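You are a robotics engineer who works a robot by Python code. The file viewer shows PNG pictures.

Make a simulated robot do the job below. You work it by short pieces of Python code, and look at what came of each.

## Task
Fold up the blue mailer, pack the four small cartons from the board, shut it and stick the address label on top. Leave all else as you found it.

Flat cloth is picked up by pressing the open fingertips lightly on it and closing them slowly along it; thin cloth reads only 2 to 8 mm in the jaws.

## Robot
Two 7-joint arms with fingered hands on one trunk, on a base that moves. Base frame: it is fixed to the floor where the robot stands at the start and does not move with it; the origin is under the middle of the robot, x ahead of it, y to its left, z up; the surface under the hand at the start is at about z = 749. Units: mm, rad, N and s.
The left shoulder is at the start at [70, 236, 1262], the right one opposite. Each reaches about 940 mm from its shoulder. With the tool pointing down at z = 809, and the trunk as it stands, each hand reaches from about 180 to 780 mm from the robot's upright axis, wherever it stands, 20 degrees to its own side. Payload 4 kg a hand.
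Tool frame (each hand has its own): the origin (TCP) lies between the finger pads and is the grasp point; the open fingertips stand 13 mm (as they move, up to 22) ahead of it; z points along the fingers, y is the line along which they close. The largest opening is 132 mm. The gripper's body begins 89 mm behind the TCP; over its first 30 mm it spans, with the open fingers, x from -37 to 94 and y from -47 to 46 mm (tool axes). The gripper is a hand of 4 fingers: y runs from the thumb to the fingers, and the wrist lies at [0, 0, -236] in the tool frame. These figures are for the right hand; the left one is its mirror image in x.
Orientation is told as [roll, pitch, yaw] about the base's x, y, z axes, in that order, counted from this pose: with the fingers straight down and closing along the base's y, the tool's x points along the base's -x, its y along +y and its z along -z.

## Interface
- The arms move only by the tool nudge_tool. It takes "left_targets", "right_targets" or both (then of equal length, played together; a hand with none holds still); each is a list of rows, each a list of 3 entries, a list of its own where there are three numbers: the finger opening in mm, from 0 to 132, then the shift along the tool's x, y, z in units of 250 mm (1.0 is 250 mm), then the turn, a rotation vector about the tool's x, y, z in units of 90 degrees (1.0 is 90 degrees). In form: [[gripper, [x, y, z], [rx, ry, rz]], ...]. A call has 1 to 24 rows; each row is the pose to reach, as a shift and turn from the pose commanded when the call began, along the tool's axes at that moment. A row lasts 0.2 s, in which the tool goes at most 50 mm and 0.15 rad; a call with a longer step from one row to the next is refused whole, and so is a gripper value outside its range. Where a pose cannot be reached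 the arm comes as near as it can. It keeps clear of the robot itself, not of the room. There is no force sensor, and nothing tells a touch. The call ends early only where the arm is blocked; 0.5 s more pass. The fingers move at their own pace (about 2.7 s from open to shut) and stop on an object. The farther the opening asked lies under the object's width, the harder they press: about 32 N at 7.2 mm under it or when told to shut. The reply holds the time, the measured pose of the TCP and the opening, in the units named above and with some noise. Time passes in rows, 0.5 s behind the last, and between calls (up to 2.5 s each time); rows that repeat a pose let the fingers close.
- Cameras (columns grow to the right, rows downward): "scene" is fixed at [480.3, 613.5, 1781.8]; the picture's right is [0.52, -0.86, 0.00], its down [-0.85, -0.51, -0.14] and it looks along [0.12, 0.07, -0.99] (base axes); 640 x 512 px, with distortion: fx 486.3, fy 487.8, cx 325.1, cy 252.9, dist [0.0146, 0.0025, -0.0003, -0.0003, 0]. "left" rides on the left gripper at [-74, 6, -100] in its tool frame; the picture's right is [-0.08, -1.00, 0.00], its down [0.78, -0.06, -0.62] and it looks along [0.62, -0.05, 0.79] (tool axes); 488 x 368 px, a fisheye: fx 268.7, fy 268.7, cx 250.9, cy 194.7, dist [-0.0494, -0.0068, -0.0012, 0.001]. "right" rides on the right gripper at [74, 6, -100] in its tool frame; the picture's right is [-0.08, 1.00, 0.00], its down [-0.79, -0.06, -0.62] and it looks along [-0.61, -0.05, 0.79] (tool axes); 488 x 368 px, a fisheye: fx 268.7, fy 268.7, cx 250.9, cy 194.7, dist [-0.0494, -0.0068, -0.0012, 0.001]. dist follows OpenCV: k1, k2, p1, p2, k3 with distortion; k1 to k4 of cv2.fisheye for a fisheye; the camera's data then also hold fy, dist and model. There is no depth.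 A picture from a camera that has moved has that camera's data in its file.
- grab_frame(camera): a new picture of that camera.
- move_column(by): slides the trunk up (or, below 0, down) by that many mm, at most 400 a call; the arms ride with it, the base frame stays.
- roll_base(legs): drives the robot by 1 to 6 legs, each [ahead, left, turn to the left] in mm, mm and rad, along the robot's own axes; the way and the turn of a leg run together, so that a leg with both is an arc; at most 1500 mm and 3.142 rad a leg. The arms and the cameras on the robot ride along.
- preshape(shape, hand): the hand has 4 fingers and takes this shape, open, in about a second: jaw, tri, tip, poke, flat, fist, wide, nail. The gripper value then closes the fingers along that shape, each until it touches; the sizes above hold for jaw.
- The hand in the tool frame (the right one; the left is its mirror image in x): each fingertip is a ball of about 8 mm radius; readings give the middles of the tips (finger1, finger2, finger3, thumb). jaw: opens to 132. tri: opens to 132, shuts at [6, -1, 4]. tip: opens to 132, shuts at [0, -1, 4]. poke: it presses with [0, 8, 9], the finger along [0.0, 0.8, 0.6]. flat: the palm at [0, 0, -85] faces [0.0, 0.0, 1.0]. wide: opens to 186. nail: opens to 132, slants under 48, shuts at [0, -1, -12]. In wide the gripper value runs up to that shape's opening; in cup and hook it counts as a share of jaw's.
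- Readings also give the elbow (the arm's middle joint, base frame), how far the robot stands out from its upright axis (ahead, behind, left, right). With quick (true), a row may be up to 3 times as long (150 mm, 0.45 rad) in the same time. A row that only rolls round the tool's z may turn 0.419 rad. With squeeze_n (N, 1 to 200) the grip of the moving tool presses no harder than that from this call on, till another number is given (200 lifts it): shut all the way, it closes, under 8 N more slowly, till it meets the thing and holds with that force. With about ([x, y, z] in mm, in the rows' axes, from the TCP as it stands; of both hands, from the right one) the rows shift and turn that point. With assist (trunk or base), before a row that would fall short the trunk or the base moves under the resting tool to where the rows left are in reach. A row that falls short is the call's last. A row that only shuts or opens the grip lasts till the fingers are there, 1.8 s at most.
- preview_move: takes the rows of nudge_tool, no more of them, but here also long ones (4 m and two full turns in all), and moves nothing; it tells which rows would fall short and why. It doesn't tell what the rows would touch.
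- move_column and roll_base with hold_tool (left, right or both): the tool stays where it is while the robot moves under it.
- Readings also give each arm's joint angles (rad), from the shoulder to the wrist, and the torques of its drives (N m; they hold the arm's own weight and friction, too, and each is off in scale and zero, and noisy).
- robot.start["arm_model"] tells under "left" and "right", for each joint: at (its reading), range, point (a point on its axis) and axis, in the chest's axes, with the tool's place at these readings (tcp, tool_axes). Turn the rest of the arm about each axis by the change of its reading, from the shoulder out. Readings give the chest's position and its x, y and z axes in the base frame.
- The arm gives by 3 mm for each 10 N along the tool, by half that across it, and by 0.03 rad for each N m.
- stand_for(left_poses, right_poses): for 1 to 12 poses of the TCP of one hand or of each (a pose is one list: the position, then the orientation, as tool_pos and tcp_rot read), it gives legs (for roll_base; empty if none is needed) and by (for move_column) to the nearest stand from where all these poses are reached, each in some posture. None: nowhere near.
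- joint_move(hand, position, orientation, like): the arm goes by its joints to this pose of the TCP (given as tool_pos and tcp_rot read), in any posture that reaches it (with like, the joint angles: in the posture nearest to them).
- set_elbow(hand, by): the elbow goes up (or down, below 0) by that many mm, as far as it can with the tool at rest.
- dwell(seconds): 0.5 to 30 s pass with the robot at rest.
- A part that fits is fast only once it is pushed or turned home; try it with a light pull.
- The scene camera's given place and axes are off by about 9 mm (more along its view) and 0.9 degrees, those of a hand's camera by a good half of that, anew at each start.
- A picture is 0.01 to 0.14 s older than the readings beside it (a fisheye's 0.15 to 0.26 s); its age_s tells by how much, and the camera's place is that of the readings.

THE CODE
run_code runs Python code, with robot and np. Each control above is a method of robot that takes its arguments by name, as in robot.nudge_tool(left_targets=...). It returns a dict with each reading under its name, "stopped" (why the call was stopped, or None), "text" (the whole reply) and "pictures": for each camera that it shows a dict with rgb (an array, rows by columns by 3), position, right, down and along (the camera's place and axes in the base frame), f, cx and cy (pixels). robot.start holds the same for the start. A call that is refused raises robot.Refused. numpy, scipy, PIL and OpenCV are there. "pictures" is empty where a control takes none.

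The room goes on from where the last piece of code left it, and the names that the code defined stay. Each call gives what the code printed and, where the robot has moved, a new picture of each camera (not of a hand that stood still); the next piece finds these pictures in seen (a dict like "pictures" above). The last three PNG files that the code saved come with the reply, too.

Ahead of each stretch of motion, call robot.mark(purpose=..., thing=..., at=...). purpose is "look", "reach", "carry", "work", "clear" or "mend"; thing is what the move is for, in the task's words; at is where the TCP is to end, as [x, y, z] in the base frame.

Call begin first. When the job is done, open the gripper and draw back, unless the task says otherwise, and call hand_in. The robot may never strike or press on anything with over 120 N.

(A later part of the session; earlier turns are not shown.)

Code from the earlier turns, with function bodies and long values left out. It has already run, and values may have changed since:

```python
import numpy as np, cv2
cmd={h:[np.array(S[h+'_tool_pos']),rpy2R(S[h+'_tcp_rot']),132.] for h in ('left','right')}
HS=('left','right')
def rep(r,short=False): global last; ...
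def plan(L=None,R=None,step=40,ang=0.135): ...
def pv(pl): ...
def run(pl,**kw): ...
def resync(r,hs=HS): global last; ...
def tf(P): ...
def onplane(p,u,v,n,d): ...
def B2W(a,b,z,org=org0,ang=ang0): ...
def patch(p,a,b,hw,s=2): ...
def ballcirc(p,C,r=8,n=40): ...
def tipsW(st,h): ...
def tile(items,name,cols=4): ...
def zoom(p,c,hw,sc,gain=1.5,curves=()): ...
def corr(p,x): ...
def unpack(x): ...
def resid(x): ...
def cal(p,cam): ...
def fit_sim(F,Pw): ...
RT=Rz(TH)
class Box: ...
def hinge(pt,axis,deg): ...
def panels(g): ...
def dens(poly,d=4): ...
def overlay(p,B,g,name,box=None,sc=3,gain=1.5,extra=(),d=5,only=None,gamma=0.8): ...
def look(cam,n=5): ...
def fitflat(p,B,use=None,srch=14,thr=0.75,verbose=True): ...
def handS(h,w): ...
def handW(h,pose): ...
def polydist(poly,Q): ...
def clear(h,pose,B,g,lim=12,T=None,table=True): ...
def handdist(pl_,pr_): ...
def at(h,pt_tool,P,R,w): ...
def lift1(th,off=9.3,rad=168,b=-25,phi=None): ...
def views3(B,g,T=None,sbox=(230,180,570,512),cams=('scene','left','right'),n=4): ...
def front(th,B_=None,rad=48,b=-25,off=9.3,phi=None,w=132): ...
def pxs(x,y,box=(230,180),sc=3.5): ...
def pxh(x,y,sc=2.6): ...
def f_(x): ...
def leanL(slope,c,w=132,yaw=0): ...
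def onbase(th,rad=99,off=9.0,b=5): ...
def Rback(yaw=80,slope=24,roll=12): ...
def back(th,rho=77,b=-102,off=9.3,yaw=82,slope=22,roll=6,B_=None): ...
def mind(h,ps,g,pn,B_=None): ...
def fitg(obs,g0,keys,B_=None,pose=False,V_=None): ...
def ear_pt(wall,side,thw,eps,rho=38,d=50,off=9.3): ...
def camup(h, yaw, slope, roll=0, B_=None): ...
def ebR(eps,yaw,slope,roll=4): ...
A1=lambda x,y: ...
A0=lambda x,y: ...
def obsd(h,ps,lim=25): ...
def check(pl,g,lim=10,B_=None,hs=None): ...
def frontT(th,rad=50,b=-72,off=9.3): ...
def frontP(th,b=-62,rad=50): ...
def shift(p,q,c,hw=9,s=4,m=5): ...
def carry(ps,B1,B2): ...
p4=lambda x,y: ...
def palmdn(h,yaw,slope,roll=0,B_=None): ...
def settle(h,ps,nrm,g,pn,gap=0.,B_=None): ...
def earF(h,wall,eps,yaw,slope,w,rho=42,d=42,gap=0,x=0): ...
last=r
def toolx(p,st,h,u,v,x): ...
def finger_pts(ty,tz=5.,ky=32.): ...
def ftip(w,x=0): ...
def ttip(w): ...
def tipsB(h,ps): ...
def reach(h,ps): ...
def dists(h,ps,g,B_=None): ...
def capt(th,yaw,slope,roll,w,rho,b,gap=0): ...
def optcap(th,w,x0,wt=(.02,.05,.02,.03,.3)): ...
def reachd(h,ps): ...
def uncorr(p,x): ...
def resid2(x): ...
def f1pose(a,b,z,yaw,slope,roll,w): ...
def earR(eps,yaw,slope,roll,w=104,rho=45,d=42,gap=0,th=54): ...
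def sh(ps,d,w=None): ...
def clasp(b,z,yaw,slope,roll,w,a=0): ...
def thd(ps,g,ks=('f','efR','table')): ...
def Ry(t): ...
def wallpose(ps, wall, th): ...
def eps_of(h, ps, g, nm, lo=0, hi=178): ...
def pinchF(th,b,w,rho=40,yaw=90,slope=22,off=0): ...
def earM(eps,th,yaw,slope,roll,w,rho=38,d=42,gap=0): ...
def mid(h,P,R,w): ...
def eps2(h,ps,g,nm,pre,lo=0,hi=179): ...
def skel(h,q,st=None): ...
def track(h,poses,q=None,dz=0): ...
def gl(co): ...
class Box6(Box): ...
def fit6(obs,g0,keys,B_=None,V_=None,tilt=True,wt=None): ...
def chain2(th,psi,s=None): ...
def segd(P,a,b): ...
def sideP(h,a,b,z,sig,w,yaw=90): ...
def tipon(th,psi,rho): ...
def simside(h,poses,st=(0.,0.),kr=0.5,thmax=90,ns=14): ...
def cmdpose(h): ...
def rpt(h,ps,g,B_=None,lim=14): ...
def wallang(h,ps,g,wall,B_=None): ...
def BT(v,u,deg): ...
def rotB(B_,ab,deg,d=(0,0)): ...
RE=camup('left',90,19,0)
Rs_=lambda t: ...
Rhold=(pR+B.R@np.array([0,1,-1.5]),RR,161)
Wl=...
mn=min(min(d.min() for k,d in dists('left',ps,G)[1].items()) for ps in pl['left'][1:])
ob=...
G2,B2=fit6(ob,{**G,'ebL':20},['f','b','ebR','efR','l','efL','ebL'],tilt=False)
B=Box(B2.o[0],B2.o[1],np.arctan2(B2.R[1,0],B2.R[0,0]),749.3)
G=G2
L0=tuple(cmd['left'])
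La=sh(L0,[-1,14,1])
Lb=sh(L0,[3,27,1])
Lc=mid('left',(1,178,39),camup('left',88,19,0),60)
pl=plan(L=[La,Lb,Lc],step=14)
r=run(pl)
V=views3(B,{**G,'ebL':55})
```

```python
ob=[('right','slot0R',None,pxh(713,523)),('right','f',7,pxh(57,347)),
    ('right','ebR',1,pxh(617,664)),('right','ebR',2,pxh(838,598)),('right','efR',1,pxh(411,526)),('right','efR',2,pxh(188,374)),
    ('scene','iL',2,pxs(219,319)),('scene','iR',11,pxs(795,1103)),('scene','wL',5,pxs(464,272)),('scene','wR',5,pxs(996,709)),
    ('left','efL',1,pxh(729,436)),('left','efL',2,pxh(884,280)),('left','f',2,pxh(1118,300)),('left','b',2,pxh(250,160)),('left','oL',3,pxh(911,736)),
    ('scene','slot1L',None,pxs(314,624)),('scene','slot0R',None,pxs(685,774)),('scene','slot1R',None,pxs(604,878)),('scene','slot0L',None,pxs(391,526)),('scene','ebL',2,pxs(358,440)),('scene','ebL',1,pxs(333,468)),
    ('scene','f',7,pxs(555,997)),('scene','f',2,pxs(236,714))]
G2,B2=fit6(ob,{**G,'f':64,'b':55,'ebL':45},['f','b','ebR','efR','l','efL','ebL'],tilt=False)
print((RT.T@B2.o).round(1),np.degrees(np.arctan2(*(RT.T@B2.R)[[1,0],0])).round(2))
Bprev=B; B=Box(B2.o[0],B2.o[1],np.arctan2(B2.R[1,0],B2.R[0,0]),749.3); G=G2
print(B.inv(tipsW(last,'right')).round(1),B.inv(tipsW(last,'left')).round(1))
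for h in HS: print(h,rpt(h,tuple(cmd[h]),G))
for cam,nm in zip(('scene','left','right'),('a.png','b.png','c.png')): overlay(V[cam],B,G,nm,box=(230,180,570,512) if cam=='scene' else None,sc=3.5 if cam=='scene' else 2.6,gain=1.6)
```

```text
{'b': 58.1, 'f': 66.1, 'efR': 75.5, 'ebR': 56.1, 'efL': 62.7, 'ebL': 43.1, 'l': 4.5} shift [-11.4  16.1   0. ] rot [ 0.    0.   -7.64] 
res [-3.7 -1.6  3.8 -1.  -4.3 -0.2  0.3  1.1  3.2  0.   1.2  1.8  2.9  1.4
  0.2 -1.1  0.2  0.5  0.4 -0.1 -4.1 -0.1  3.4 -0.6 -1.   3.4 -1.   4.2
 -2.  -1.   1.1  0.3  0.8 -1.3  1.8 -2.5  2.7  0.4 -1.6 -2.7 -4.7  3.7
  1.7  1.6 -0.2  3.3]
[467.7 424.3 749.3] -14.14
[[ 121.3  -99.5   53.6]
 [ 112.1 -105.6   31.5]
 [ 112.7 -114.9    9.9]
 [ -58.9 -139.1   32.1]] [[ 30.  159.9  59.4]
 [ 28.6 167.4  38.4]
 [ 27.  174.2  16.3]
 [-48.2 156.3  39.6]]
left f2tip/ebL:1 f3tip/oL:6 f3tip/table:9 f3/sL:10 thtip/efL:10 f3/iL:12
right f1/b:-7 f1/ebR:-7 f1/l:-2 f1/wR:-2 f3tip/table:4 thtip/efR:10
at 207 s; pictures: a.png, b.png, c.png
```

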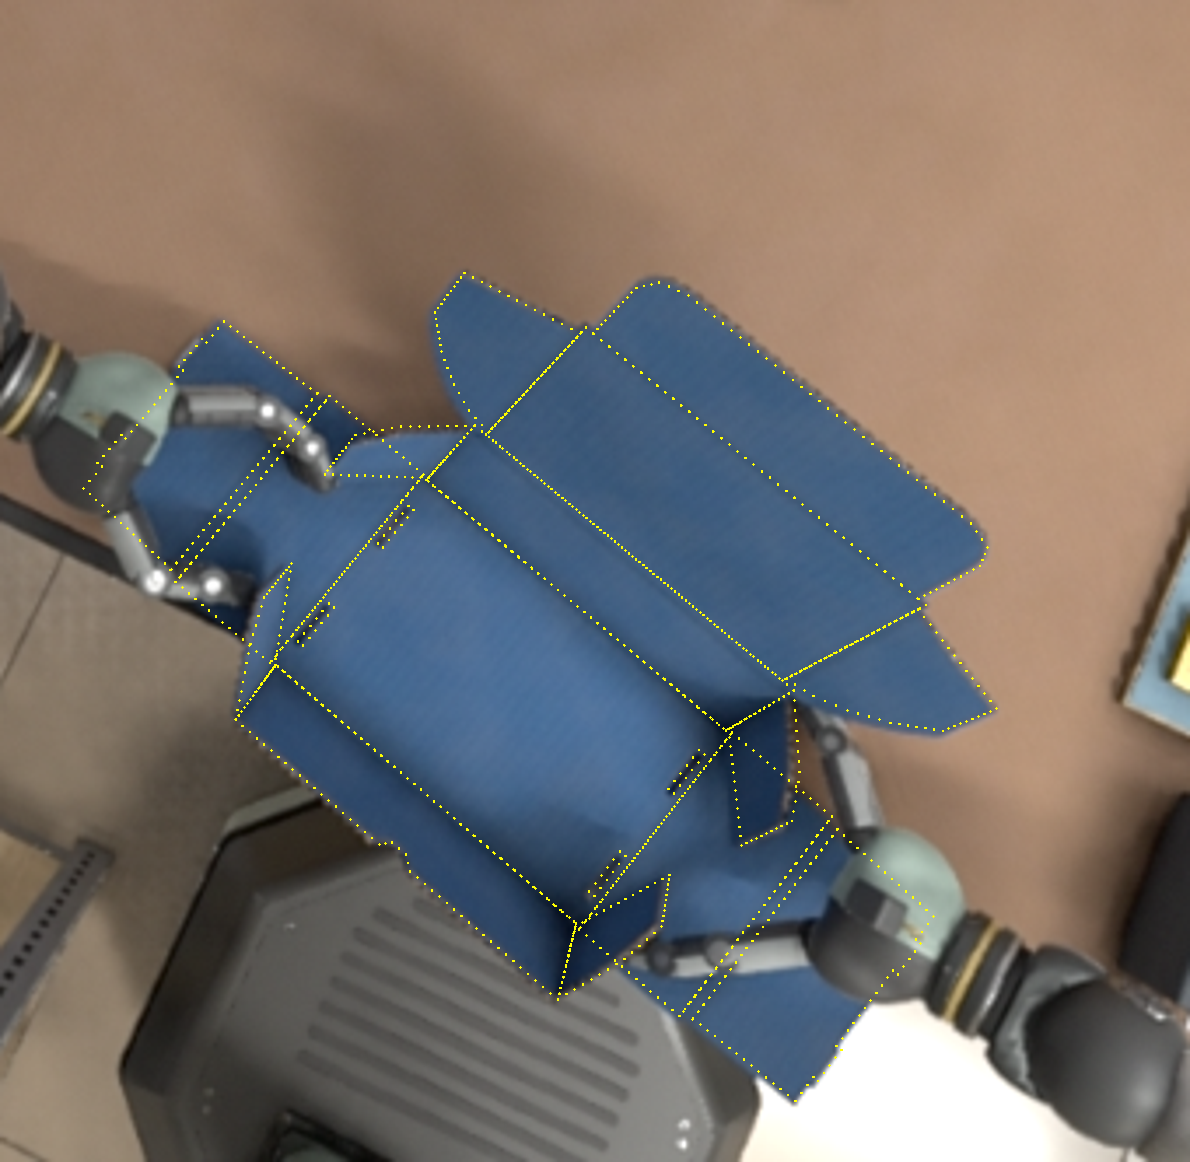

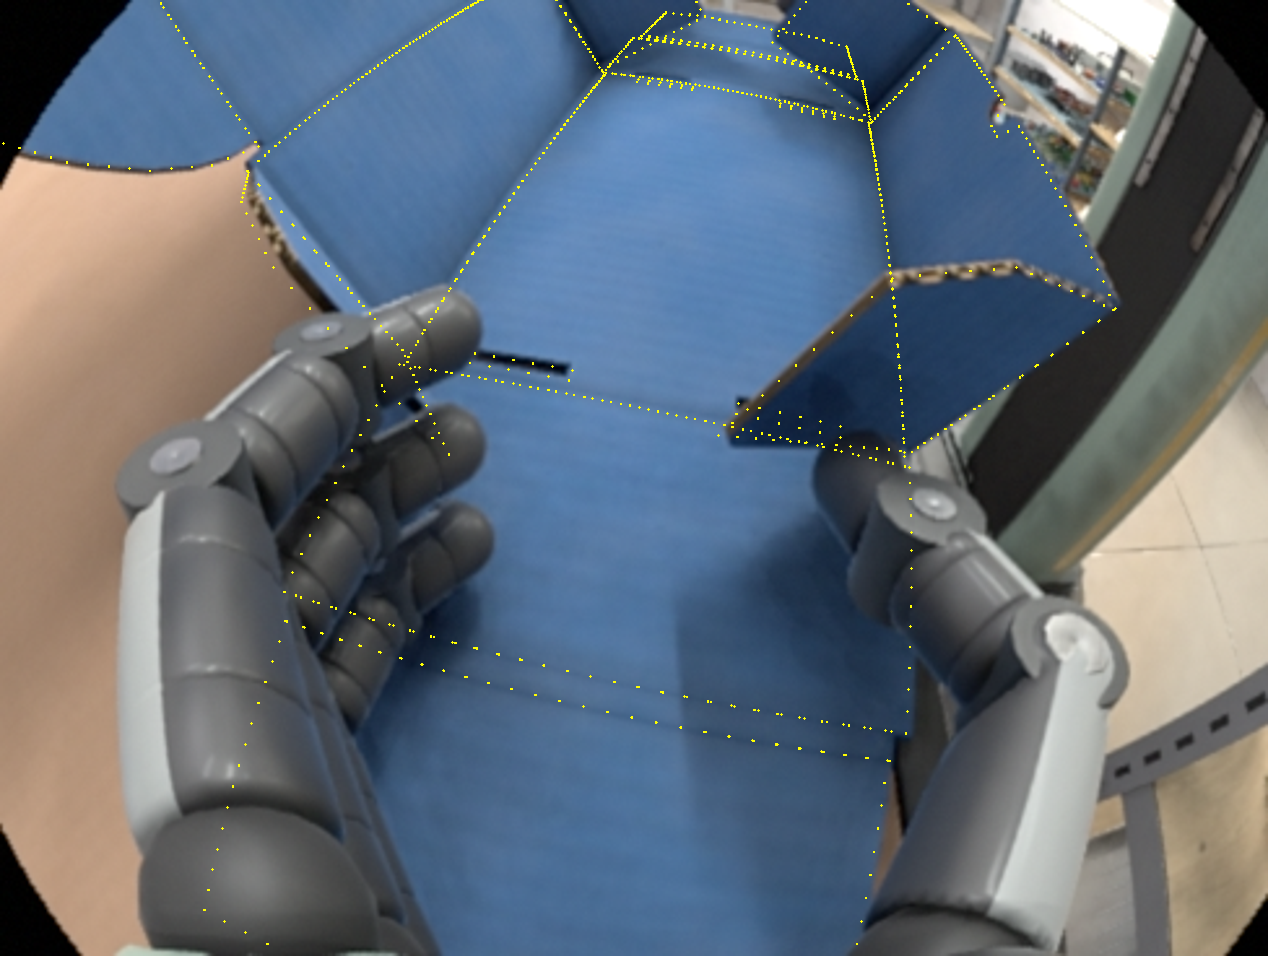

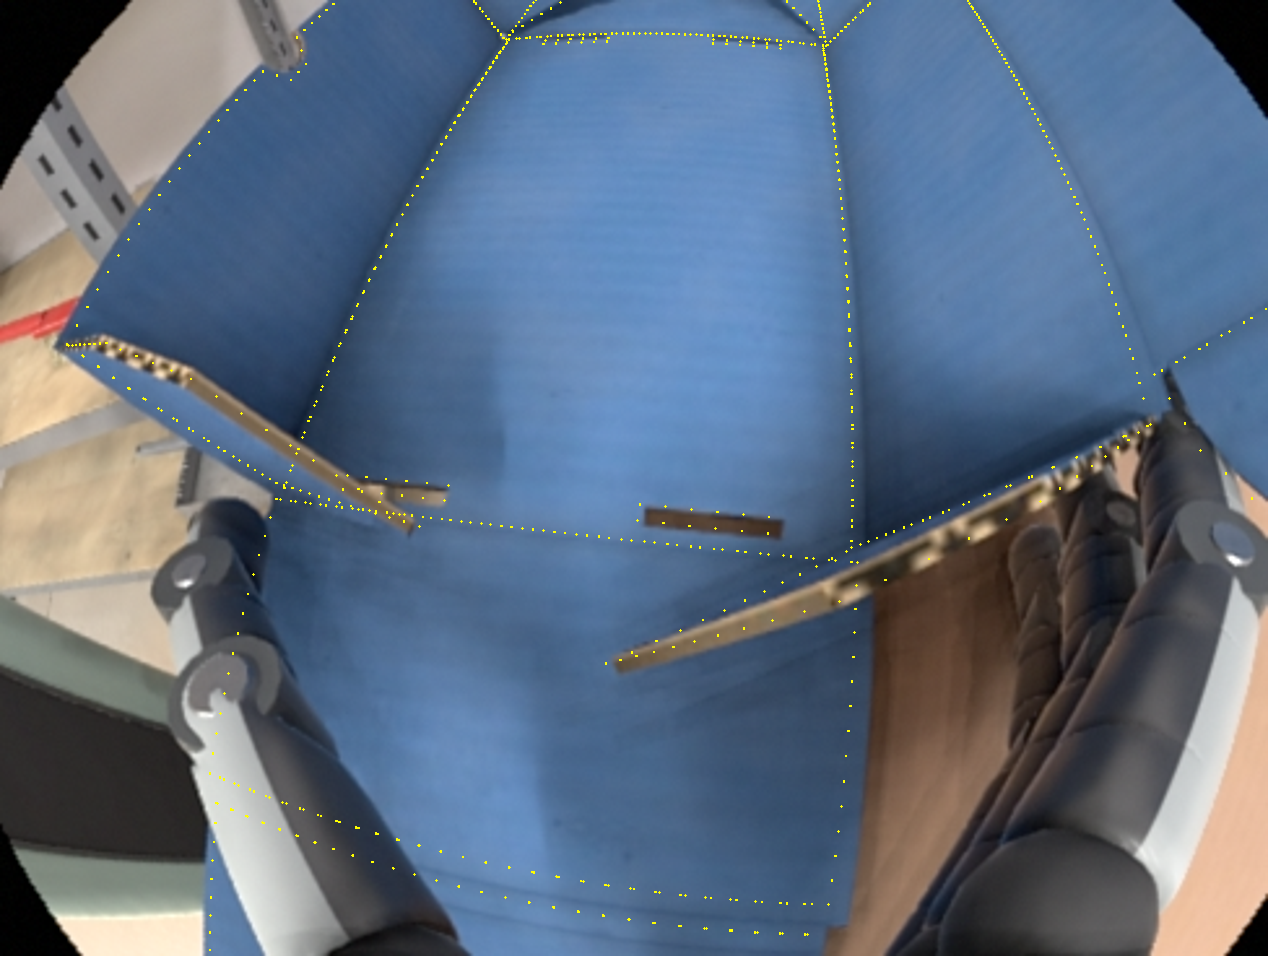

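```python
G={**G,'ebL':48}
def dmin(h,ps,g,pre,ks,B_=None):
    n,D=dists(h,ps,g,B_); m=np.char.startswith(n,pre); return float(min(D[k][m].min() for k in ks))
def holdH(yaw,slope,roll,w,bf,gapF=0,gapT=0,g=None,B_=None):
    B_=B_ or B; g=g or {**G,'f':91,'b':90}
    R=camup('left',yaw,slope,roll,B_); ps=at('left',ftip(w),B_.p(95,bf,80),R,w)
    for it in range(25):
        da=np.clip(dmin('left',ps,g,'f',['b'],B_)-gapF,-4,4); dz=np.clip(dmin('left',ps,g,'th',['efL'],B_)-gapT,-4,4)
        ps=(ps[0]+B_.R@np.array([-da*.8,0,-dz*.8]),R,w)
    return ps
gH={**G,'f':91,'b':90,'l':3}
for yaw,slope,roll,w in ((90,15,-10,100),(90,20,-10,100),(85,20,-10,100),(80,20,-10,100),(85,20,-10,110),(85,20,-14,110)):
    ps=holdH(yaw,slope,roll,w,92)
    print((yaw,slope,roll,w),tipsB('left',ps),rpt('left',ps,gH,lim=16),reach('left',ps))
print(np.round(robot.start['arm_model']['left']['range'],2))
pv({'left':[ps]})
```

```text
(90, 15, -10, 100) {'f1tip': [88.0, 86.0, 72.0], 'f2tip': [84.0, 92.0, 50.0], 'f3tip': [80.0, 98.0, 28.0], 'thtip': [-32.0, 88.0, 70.0]} f3tip/b:-0 th/efL:0 cam/wL:0 f3/ebL:1 f1/l:8 (702, 0.0001, array([ 0.91,  0.57, -2.03,  0.54, -0.84,  1.6 ,  1.54]))
(90, 20, -10, 100) {'f1tip': [88.0, 84.0, 67.0], 'f2tip': [84.0, 92.0, 46.0], 'f3tip': [80.0, 100.0, 25.0], 'thtip': [-32.0, 86.0, 65.0]} f1/wL:-0 f3tip/b:0 th/efL:0 f3/ebL:1 f1/l:9 f3tip/base:16 (682, 0.0001, array([ 0.93,  0.61, -1.93,  0.63, -1.  ,  1.42,  1.43]))
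(85, 20, -10, 100) {'f1tip': [90.0, 85.0, 64.0], 'f2tip': [86.0, 92.0, 43.0], 'f3tip': [81.0, 99.0, 21.0], 'thtip': [-30.0, 76.0, 62.0]} f3/b:-0 f3/ebL:0 th/efL:0 f1/wL:-0 f1/l:9 f3tip/base:13 f3tip/table:14 (669, 0.0001, array([ 0.84,  0.67, -1.69,  0.67, -1.11,  1.27,  1.38]))
(80, 20, -10, 100) {'f1tip': [93.0, 85.0, 60.0], 'f2tip': [88.0, 92.0, 39.0], 'f3tip': [83.0, 99.0, 17.0], 'thtip': [-25.0, 66.0, 58.0]} f3/b:0 f3/ebL:0 th/efL:0 f1/wL:1 f3tip/table:9 f1/l:10 f3tip/base:10 f3/oL:13 (657, 0.0001, array([ 0.72,  0.71, -1.41,  0.71, -1.18,  1.11,  1.37]))
(85, 20, -10, 110) {'f1tip': [92.0, 85.0, 64.0], 'f2tip': [87.0, 92.0, 43.0], 'f3tip': [83.0, 99.0, 22.0], 'thtip': [-38.0, 74.0, 64.0]} f1/wL:-2 f3/b:-0 f3/ebL:0 th/efL:-0 f1/l:8 f3tip/table:14 f3tip/base:14 (666, 0.0001, array([ 0.83,  0.68, -1.67,  0.69, -1.12,  1.25,  1.37]))
(85, 20, -14, 110) {'f1tip': [95.0, 85.0, 54.0], 'f2tip': [89.0, 92.0, 33.0], 'f3tip': [83.0, 99.0, 12.0], 'thtip': [-34.0, 72.0, 63.0]} f3/b:-0 f3/ebL:0 th/efL:0 cam/wL:1 f3tip/table:4 f3tip/base:7 f3/oL:9 f1/l:13 (671, 0.0001, array([ 0.84,  0.64, -1.71,  0.63, -1.11,  1.29,  1.44]))
[[-1.15  2.97]
 [-0.4   2.57]
 [-2.57  2.57]
 [ 0.03  2.51]
 [-1.47  1.47]
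 [-2.01  2.01]
 [-3.    3.  ]]
1 rows; every row is in reach
left fingertips at the last pose, as now bent (base frame): [[511.0, 533.0, 809.0], [506.0, 541.0, 788.0], [500.0, 549.0, 767.0], [430.0, 542.0, 806.0]]
at 207 s; pictures: scene
```

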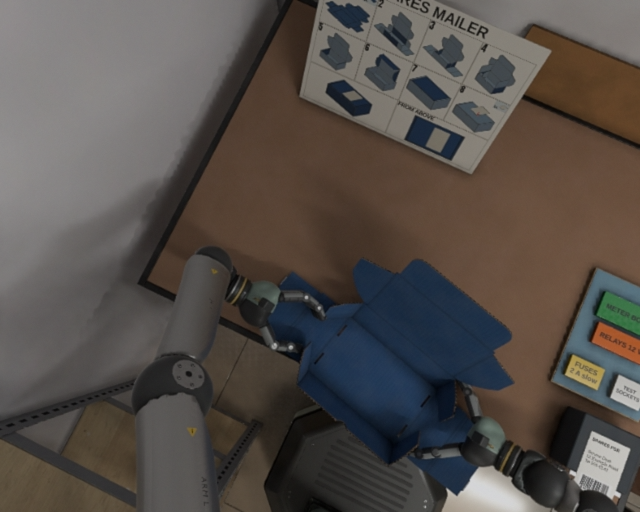

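```python
def up(ps,dz): return (ps[0]+np.array([0,0,dz]),ps[1],ps[2])
L0=tuple(cmd['left']); R0_=tuple(cmd['right'])
RhL=camup('left',90,84,0); RP=camup('right',90,15,0)
Lhold=mid('left',(0,62,13.2),RhL,60); print(tipsB('left',Lhold))
WL=[sh(L0,[-3,10,3]),sh(L0,[-2,18,30]),mid('left',(-4,172,108),camup('left',88,38,0),60),mid('left',(-3,112,128),camup('left',90,62,0),60),up(Lhold,96)]
def pf(a,b,z,sl=15,w=40,yaw=90): return at('right',ftip(w,23),B.p(a,b,z),camup('right',yaw,sl,0),w)
Rst=pf(-2,-290,-13)
WR=[sh(R0_,[8,-8,0],160),sh(R0_,[8,-45,3],160),(sh(R0_,[-8,-90,14])[0],camup('right',97,25,0),125),pf(45,-255,78,19,80,93),up(Rst,90)]
pl=plan(L=WL,R=WR,step=38,ang=0.14)
for i in range(len(pl['left'])):
    g_={**G,'b':58 if i==0 else 51}
    print(i,round(pl['right'][i][2]),'L:',rpt('left',pl['left'][i],g_,lim=15),'| R:',rpt('right',pl['right'][i],g_,lim=20))
pv(pl)
for h in HS:
    for q,e,s in track(h,pl[h])[2::4]: print(h,q.round(2),round(e,4),s[3].round())
```

```text
{'f1tip': [39.0, 39.0, 15.0], 'f2tip': [39.0, 62.0, 13.0], 'f3tip': [39.0, 85.0, 10.0], 'thtip': [-39.0, 62.0, 14.0]}
0 160 L: f3tip/oL:10 f3tip/sL:11 f2tip/ebL:11 f3tip/table:12 f3/iL:12 | R: f1/wR:-0 f1/b:2 f1/ebR:2 f3tip/table:4 f1/l:6 thtip/efR:16
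1 160 L:  | R: f3tip/table:7 f1tip/wR:10 wrist/obs:16 f1tip/ebR:18
2 148 L:  | R: f3tip/table:8 wrist/obs:14
3 137 L:  | R: f3tip/table:10 wrist/obs:17
4 125 L:  | R: f3tip/table:12
5 114 L:  | R: f3tip/table:16 f3tip/iR:17
6 102 L:  | R: f3tip/iR:17 f3tip/table:20
7 91 L:  | R: 
8 80 L:  | R: 
9 67 L:  | R: 
10 53 L:  | R: 
11 40 L:  | R: 
12 rows; every row is in reach
left fingertips at the last pose, as now bent (base frame): [[472.0, 497.0, 860.0], [476.0, 519.0, 858.0], [479.0, 542.0, 855.0], [399.0, 532.0, 860.0]]
right fingertips at the last pose, as now bent (base frame): [[438.0, 161.0, 828.0], [437.0, 156.0, 806.0], [436.0, 150.0, 784.0], [261.0, 181.0, 807.0]]
left [ 0.94  0.88 -1.82  0.78 -1.06  1.3   1.23] 0.0 [ 359.  737. 1203.]
left [ 0.86  1.17 -1.34  1.54 -1.09  0.46  1.61] 0.0003 [ 294.  797. 1253.]
left [ 0.93  1.06 -1.36  1.96 -1.21 -0.21  2.09] 0.0003 [ 326.  778. 1242.]
right [ 0.17  0.71 -0.96  1.59 -0.59  0.21  1.78] 0.0 [ 240. -189. 1080.]
right [-0.    0.86 -0.89  1.68 -0.48  0.36  1.77] 0.0 [ 194. -229. 1107.]
right [-0.19  0.95 -0.84  1.69 -0.34  0.55  1.73] 0.0 [ 155. -251. 1131.]
at 207 s; pictures: scene
```

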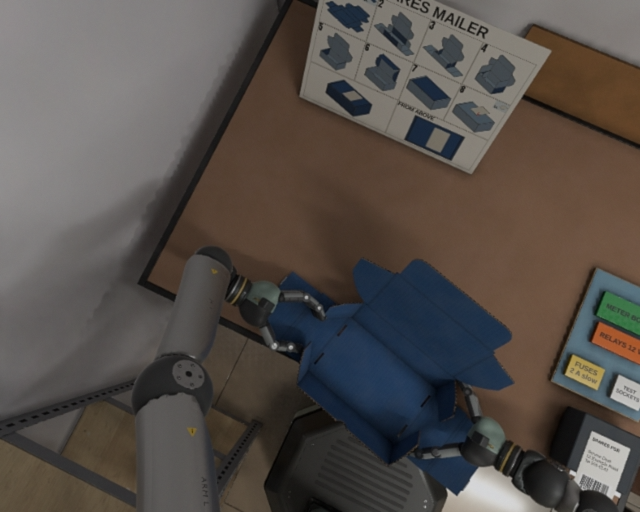

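```python
WR[1]=sh(R0_,[6,-45,8],160); WR[2]=(sh(R0_,[-12,-90,20])[0],camup('right',96,26,0),125)
pl=plan(L=WL,R=WR,step=38,ang=0.14)
mo=min(dists('right',ps,G)[1]['obs'].min() for ps in pl['right']); print(len(pl['left']),mo); assert mo>15 and len(pl['left'])<15
robot.mark(purpose='mend',thing='blue mailer',at=Lhold[0].round().tolist())
r=run(pl)
G={**G,'b':50}
V=views3(B,G)
```

```text
12 20.580345562734323
t 211.1 stopped None
  >> left joints allow a turn about the tool's z of: [5.411, -0.698]
  >> right joints allow a turn about the tool's z of: [1.745, -5.061]
  left pos [437.8 525.5 863.1] err [-0.4 -0.8  0.1] rot err [0.002 0.002 0.   ] w 59.6 elbow [ 292.  786. 1241.] q [ 1.03  0.96 -1.51  2.01 -1.27 -0.36  2.28]
  right pos [350.9 171.  804.2] err [-0.  -1.3 -1.2] rot err [-0.007  0.001  0.   ] w 35.2 elbow [ 167. -239. 1135.] q [-0.23  0.96 -0.84  1.69 -0.3   0.59  1.72]
at 211 s; pictures: scene, right, left, a.png, b.png, c.png
```

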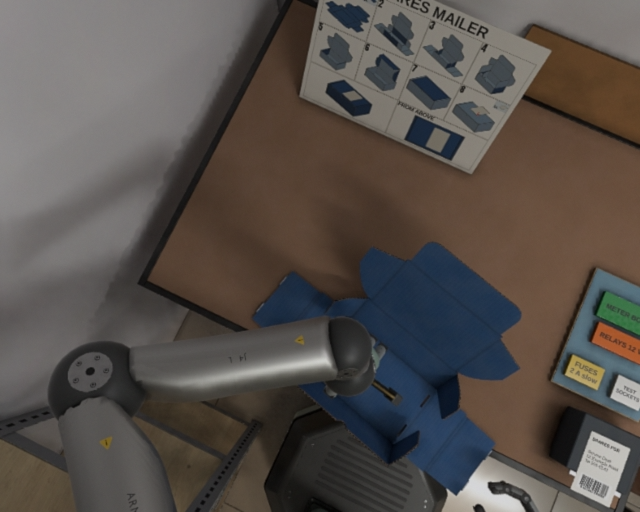

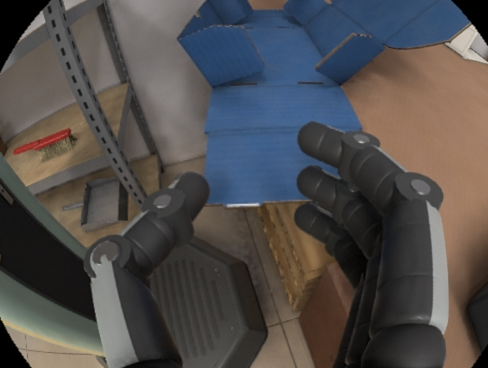

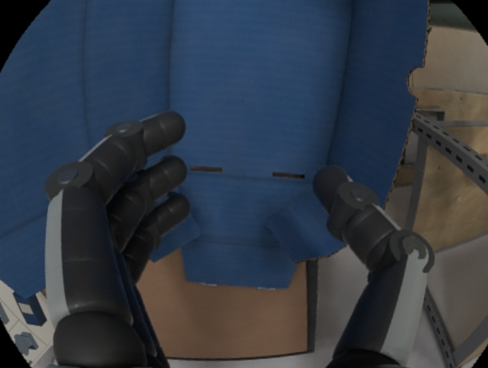

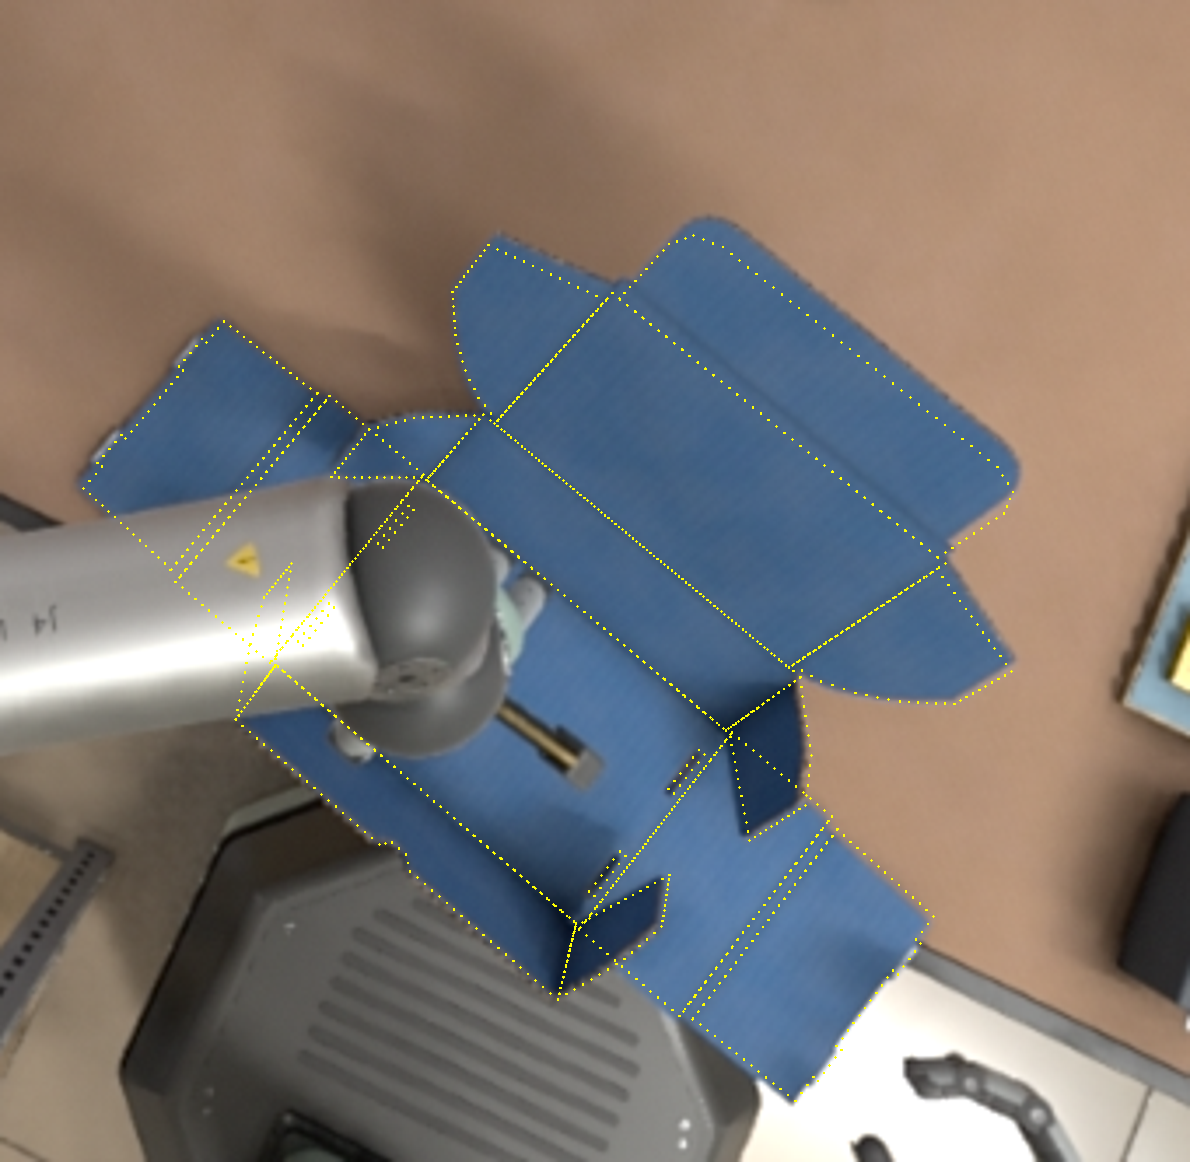

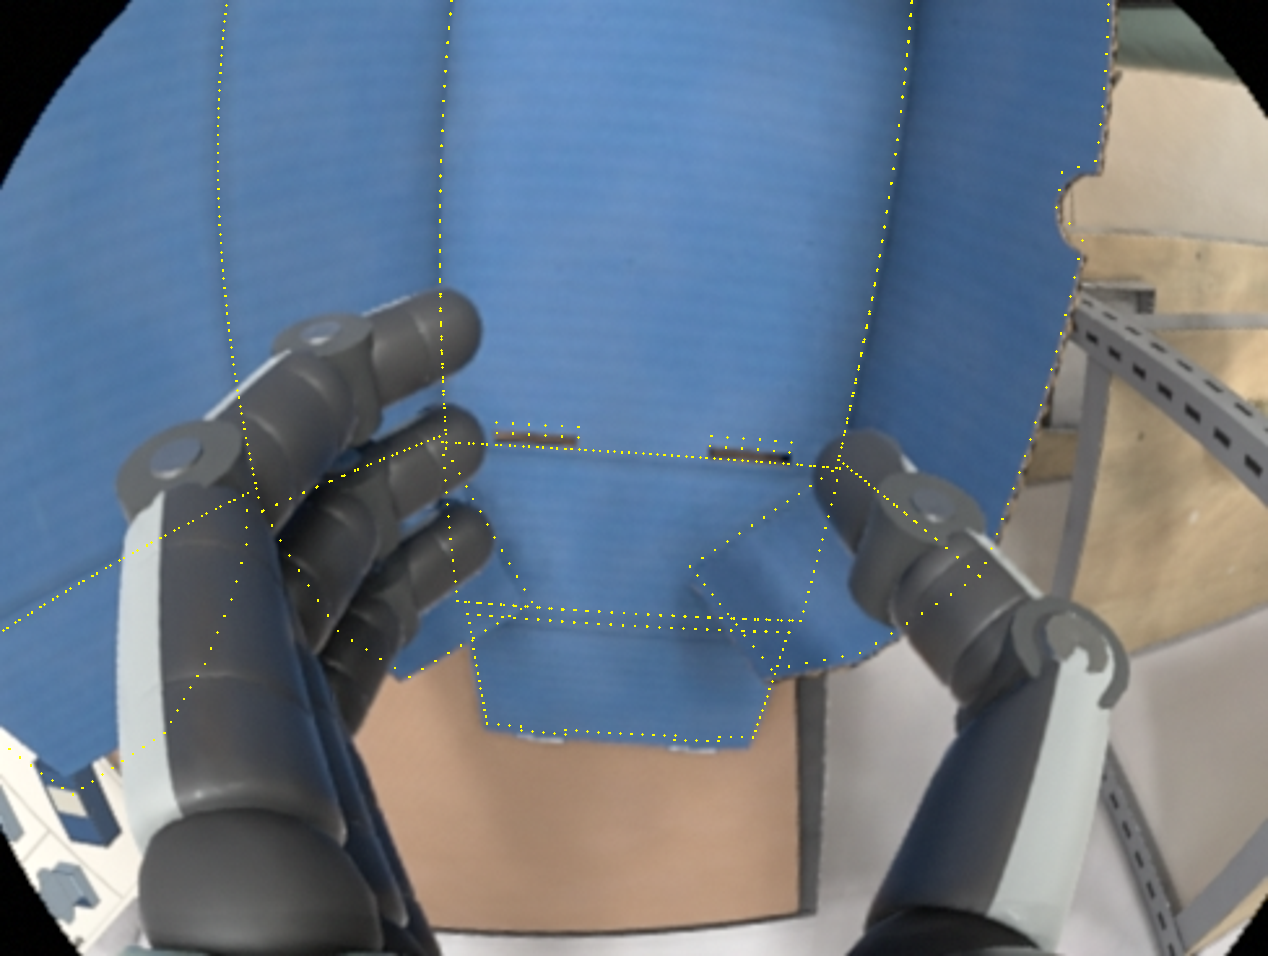

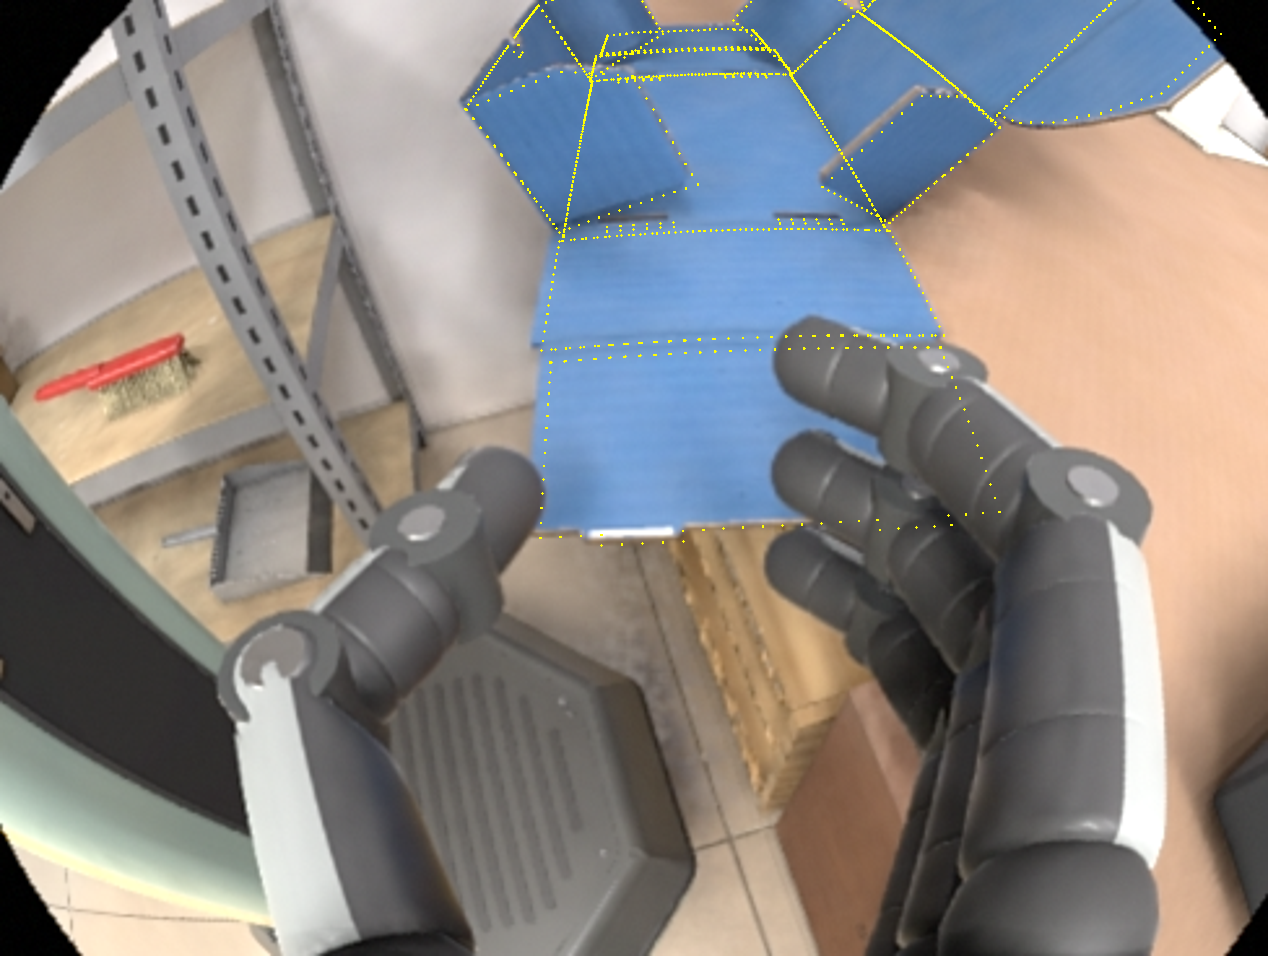

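```python
G={**G,'b':49,'l':2,'ebL':47}
TP=[(-2,-290,-13,15),(-2,-262,-12,15),(-2,-252,20,15),(0,-234,56,15),(4,-204,84,16),(8,-170,94,17),(12,-140,86,19),(14,-120,74,20),(14,-111,70,20)]
PP=[pf(a,b,z,sl,38) for a,b,z,sl in TP]
sim=simside('right',PP,kr=0.5,thmax=120)
for t,ps,s in zip(TP,PP,sim):
    g_={**G,'oR':s[0],'sR':s[1]/2,'iR':s[1]/2,'efR':max(76,s[0]),'ebR':max(56,s[0])}
    print(t,s,rpt('right',ps,g_,lim=15),'| L',rpt('left',Lhold,g_,lim=40))
pv({'right':[up(p,90) for p in PP]})
```

```text
(-2, -290, -13, 15) (np.float64(0.0), np.float64(0.0), 'f1tip', 13.1, 74, 'f1tip', 89.2) f1tip/iR:14 | L f3tip/base:-0 f3tip/table:2 f3/b:23 thtip/f:25 f3tip/oL:25 f3/ebL:34
(-2, -262, -12, 15) (np.float64(0.25), np.float64(0.0), 'f1', 0.4, 74, 'f1tip', 61.5) f1/iR:1 f1/table:12 | L f3tip/base:-0 f3tip/table:2 f3/b:23 thtip/f:25 f3tip/oL:25 f3/ebL:34
(-2, -252, 20, 15) (np.float64(8.75), np.float64(8.5), 'f1', 0.3, 74, 'f1tip', 51.5) f1/iR:0 f3/table:12 | L f3tip/base:-0 f3tip/table:2 f3/b:23 thtip/f:25 f3tip/oL:25 f3/ebL:34
(0, -234, 56, 15) (np.float64(22.75), np.float64(17.0), 'f1tip', -0.0, 46, 'f2tip', 44.1) f1tip/iR:-0 f3/table:15 | L f3tip/base:-0 f3tip/table:2 f3/b:23 thtip/f:25 f3tip/oL:25 f3/ebL:34
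(4, -204, 84, 16) (np.float64(38.0), np.float64(29.5), 'f1tip', 0.0, 38, 'f2tip', 27.4) f1tip/iR:0 | L f3tip/base:-0 f3tip/table:2 f3/b:23 thtip/f:25 f3tip/oL:25 f3/ebL:34
(8, -170, 94, 17) (np.float64(56.75), np.float64(33.5), 'f1tip', -0.1, 24, 'f2tip', 10.4) f1tip/iR:-0 f2tip/sR:7 f2tip/oR:10 | L f3tip/base:-0 f3tip/table:2 f3/b:23 thtip/f:25 f3tip/oL:25 f3/ebL:34
(12, -140, 86, 19) (np.float64(80.25), np.float64(14.0), 'f1tip', -0.1, 4, 'f1tip', 5.4) f1tip/iR:-0 f1tip/sR:1 f1tip/oR:5 | L f3tip/base:-0 f3tip/table:2 f3/b:23 thtip/f:25 f3tip/oL:25 f3/ebL:34
(14, -120, 74, 20) (np.float64(96.0), np.float64(0.0), 'f1tip', 3.7, 0, 'f1tip', 0.1) f1tip/oR:0 f1tip/sR:0 f1tip/iR:4 thtip/efR:10 f2tip/ebR:13 | L f3tip/base:-0 f3tip/table:2 f3/b:23 thtip/f:25 f3tip/oL:25 f3/ebL:34
(14, -111, 70, 20) (np.float64(103.75), np.float64(0.0), 'f1tip', 6.4, 0, 'f1tip', 0.0) f1tip/oR:0 f1tip/sR:2 f1tip/iR:6 thtip/efR:6 f2tip/ebR:13 | L f3tip/base:-0 f3tip/table:2 f3/b:23 thtip/f:25 f3tip/oL:25 f3/ebL:34
9 rows; every row is in reach
right fingertips at the last pose, as now bent (base frame): [[420.0, 353.0, 909.0], [418.0, 345.0, 888.0], [417.0, 337.0, 866.0], [372.0, 350.0, 888.0]]
at 211 s; pictures: scene
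```

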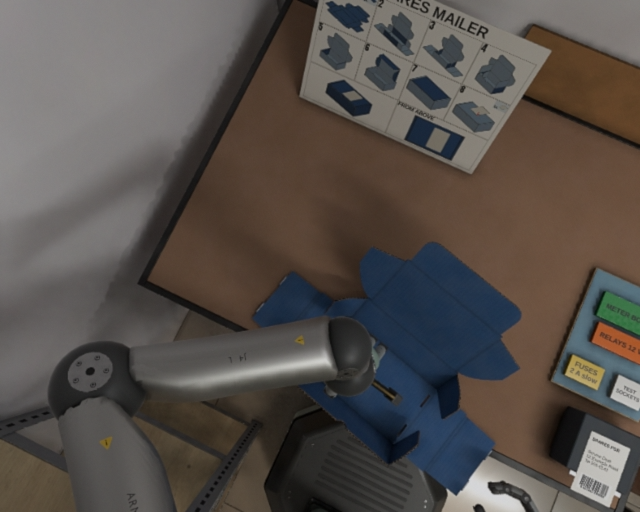

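```python
robot.mark(purpose='reach',thing='blue mailer',at=Rst[0].round().tolist())
z0=last['chest position'][2]
r=robot.move_column(by=-90)
for h in HS: cmd[h][0]=cmd[h][0]+np.array([0,0,-90.])
rep(r); print(z0,r['chest position'])
V=views3(B,G,cams=('right',))
```

```text
t 212.8 stopped None
  left pos [438.1 524.7 774.1] err [-0.1 -1.6  1.1] rot err [ 0.002 -0.     0.   ] w 59.6 elbow [ 290.  788. 1153.] q [ 1.04  0.96 -1.52  2.01 -1.27 -0.36  2.28]
  right pos [350.8 171.9 715.9] err [-0.1 -0.4  0.5] rot err [-0.007  0.001  0.002] w 39.3 elbow [ 168. -238. 1046.] q [-0.22  0.96 -0.85  1.69 -0.29  0.59  1.73]
1354.9 [78.5, 261.8, 1264.0]
at 213 s; pictures: scene, right, left, a.png
```

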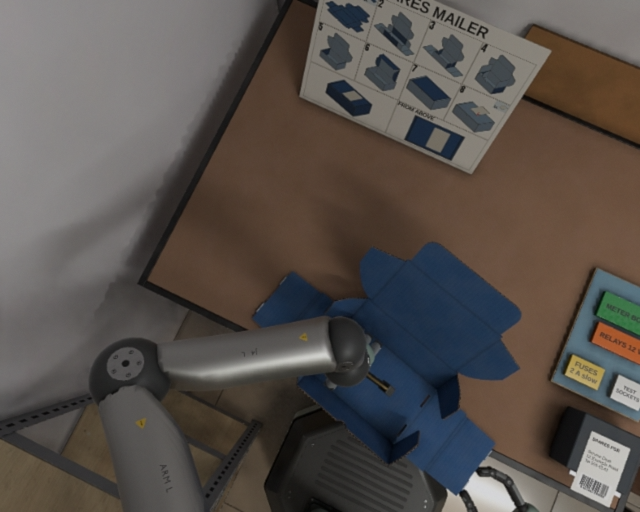

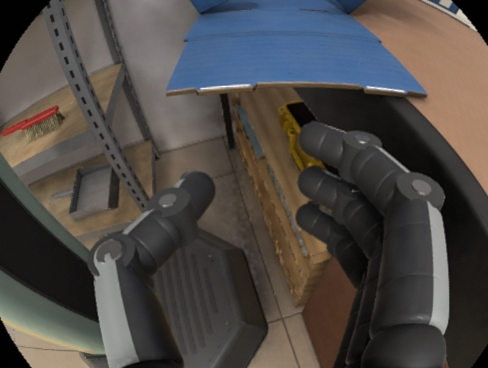

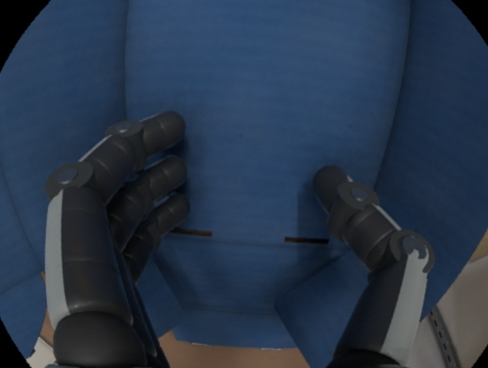

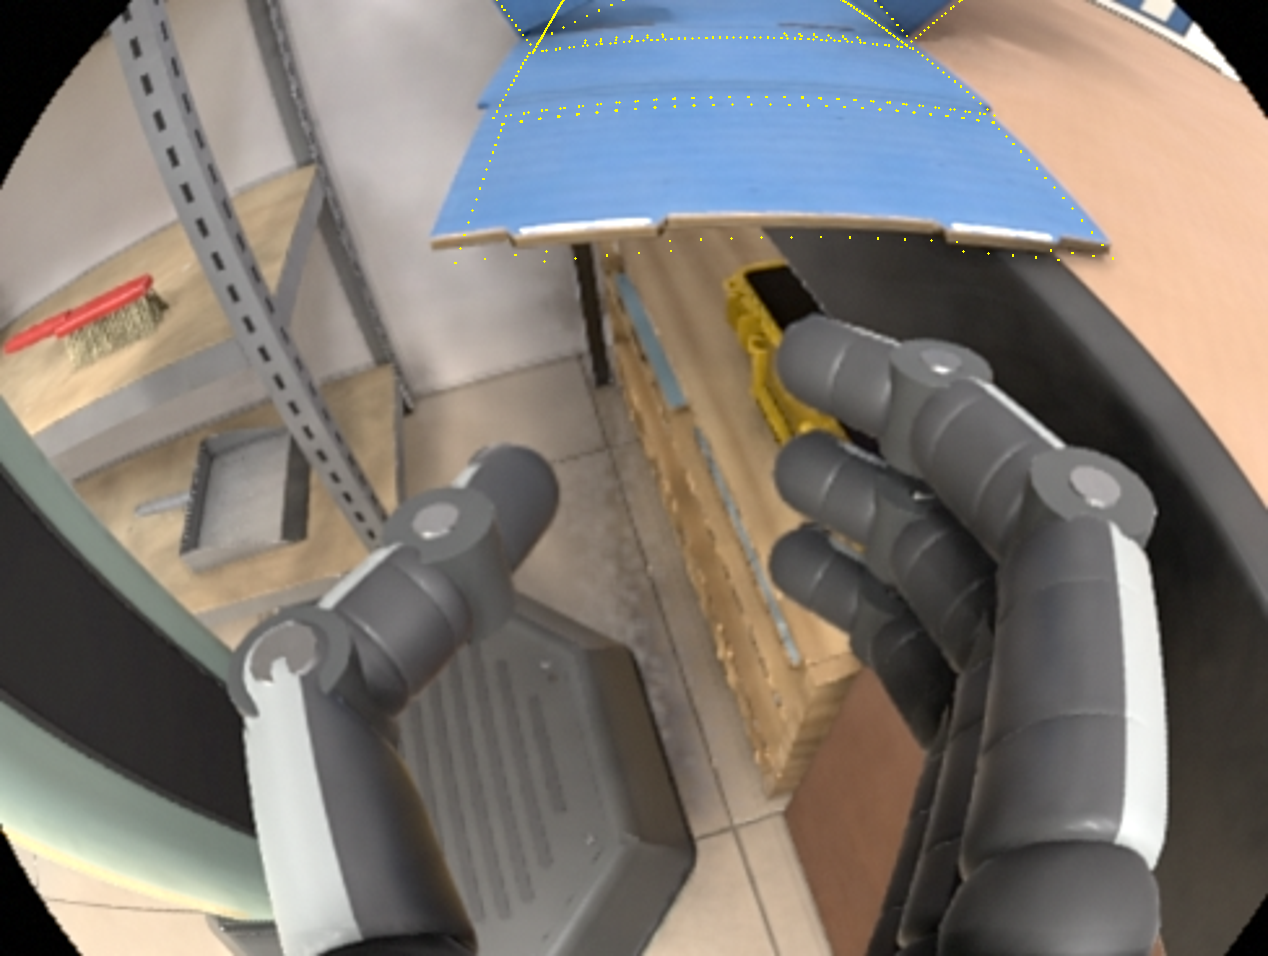

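```python
Lp_=up(Lhold,-9)
pl=plan(L=[up(Lhold,-2),Lp_],R=[pf(-2,-276,-13,15,38)]+PP[1:6]+[pf(10,-152,90,18,38)],step=[20,20,18,20,20,20,20])
print(len(pl['right']))
robot.mark(purpose='work',thing='blue mailer',at=PP[-1][0].round().tolist())
r=run(pl)
g_={**G,'oR':68,'sR':14,'iR':14,'efR':82,'ebR':72}
V=views3(B,g_)
```

```text
13
t 216.7 stopped None
  >> left joints allow a turn about the tool's z of: [5.411, -0.698]
  >> right joints allow a turn about the tool's z of: [1.222, -5.061]
  left pos [438.  524.2 767.6] err [-0.2 -2.1  9.6] rot err [ 0.014 -0.019  0.004] w 59.3 elbow [ 290.  783. 1146.] q [ 1.02  0.95 -1.52  2.01 -1.25 -0.39  2.28]
  right pos [384.4 306.2 820.4] err [-0.7  0.7  1.4] rot err [ 0.006 -0.002 -0.003] w 37.6 elbow [ 190. -209. 1014.] q [-0.1   0.85 -0.84  2.06 -0.35  0.07  1.91]
at 217 s; pictures: scene, right, left, a.png, b.png, c.png
```

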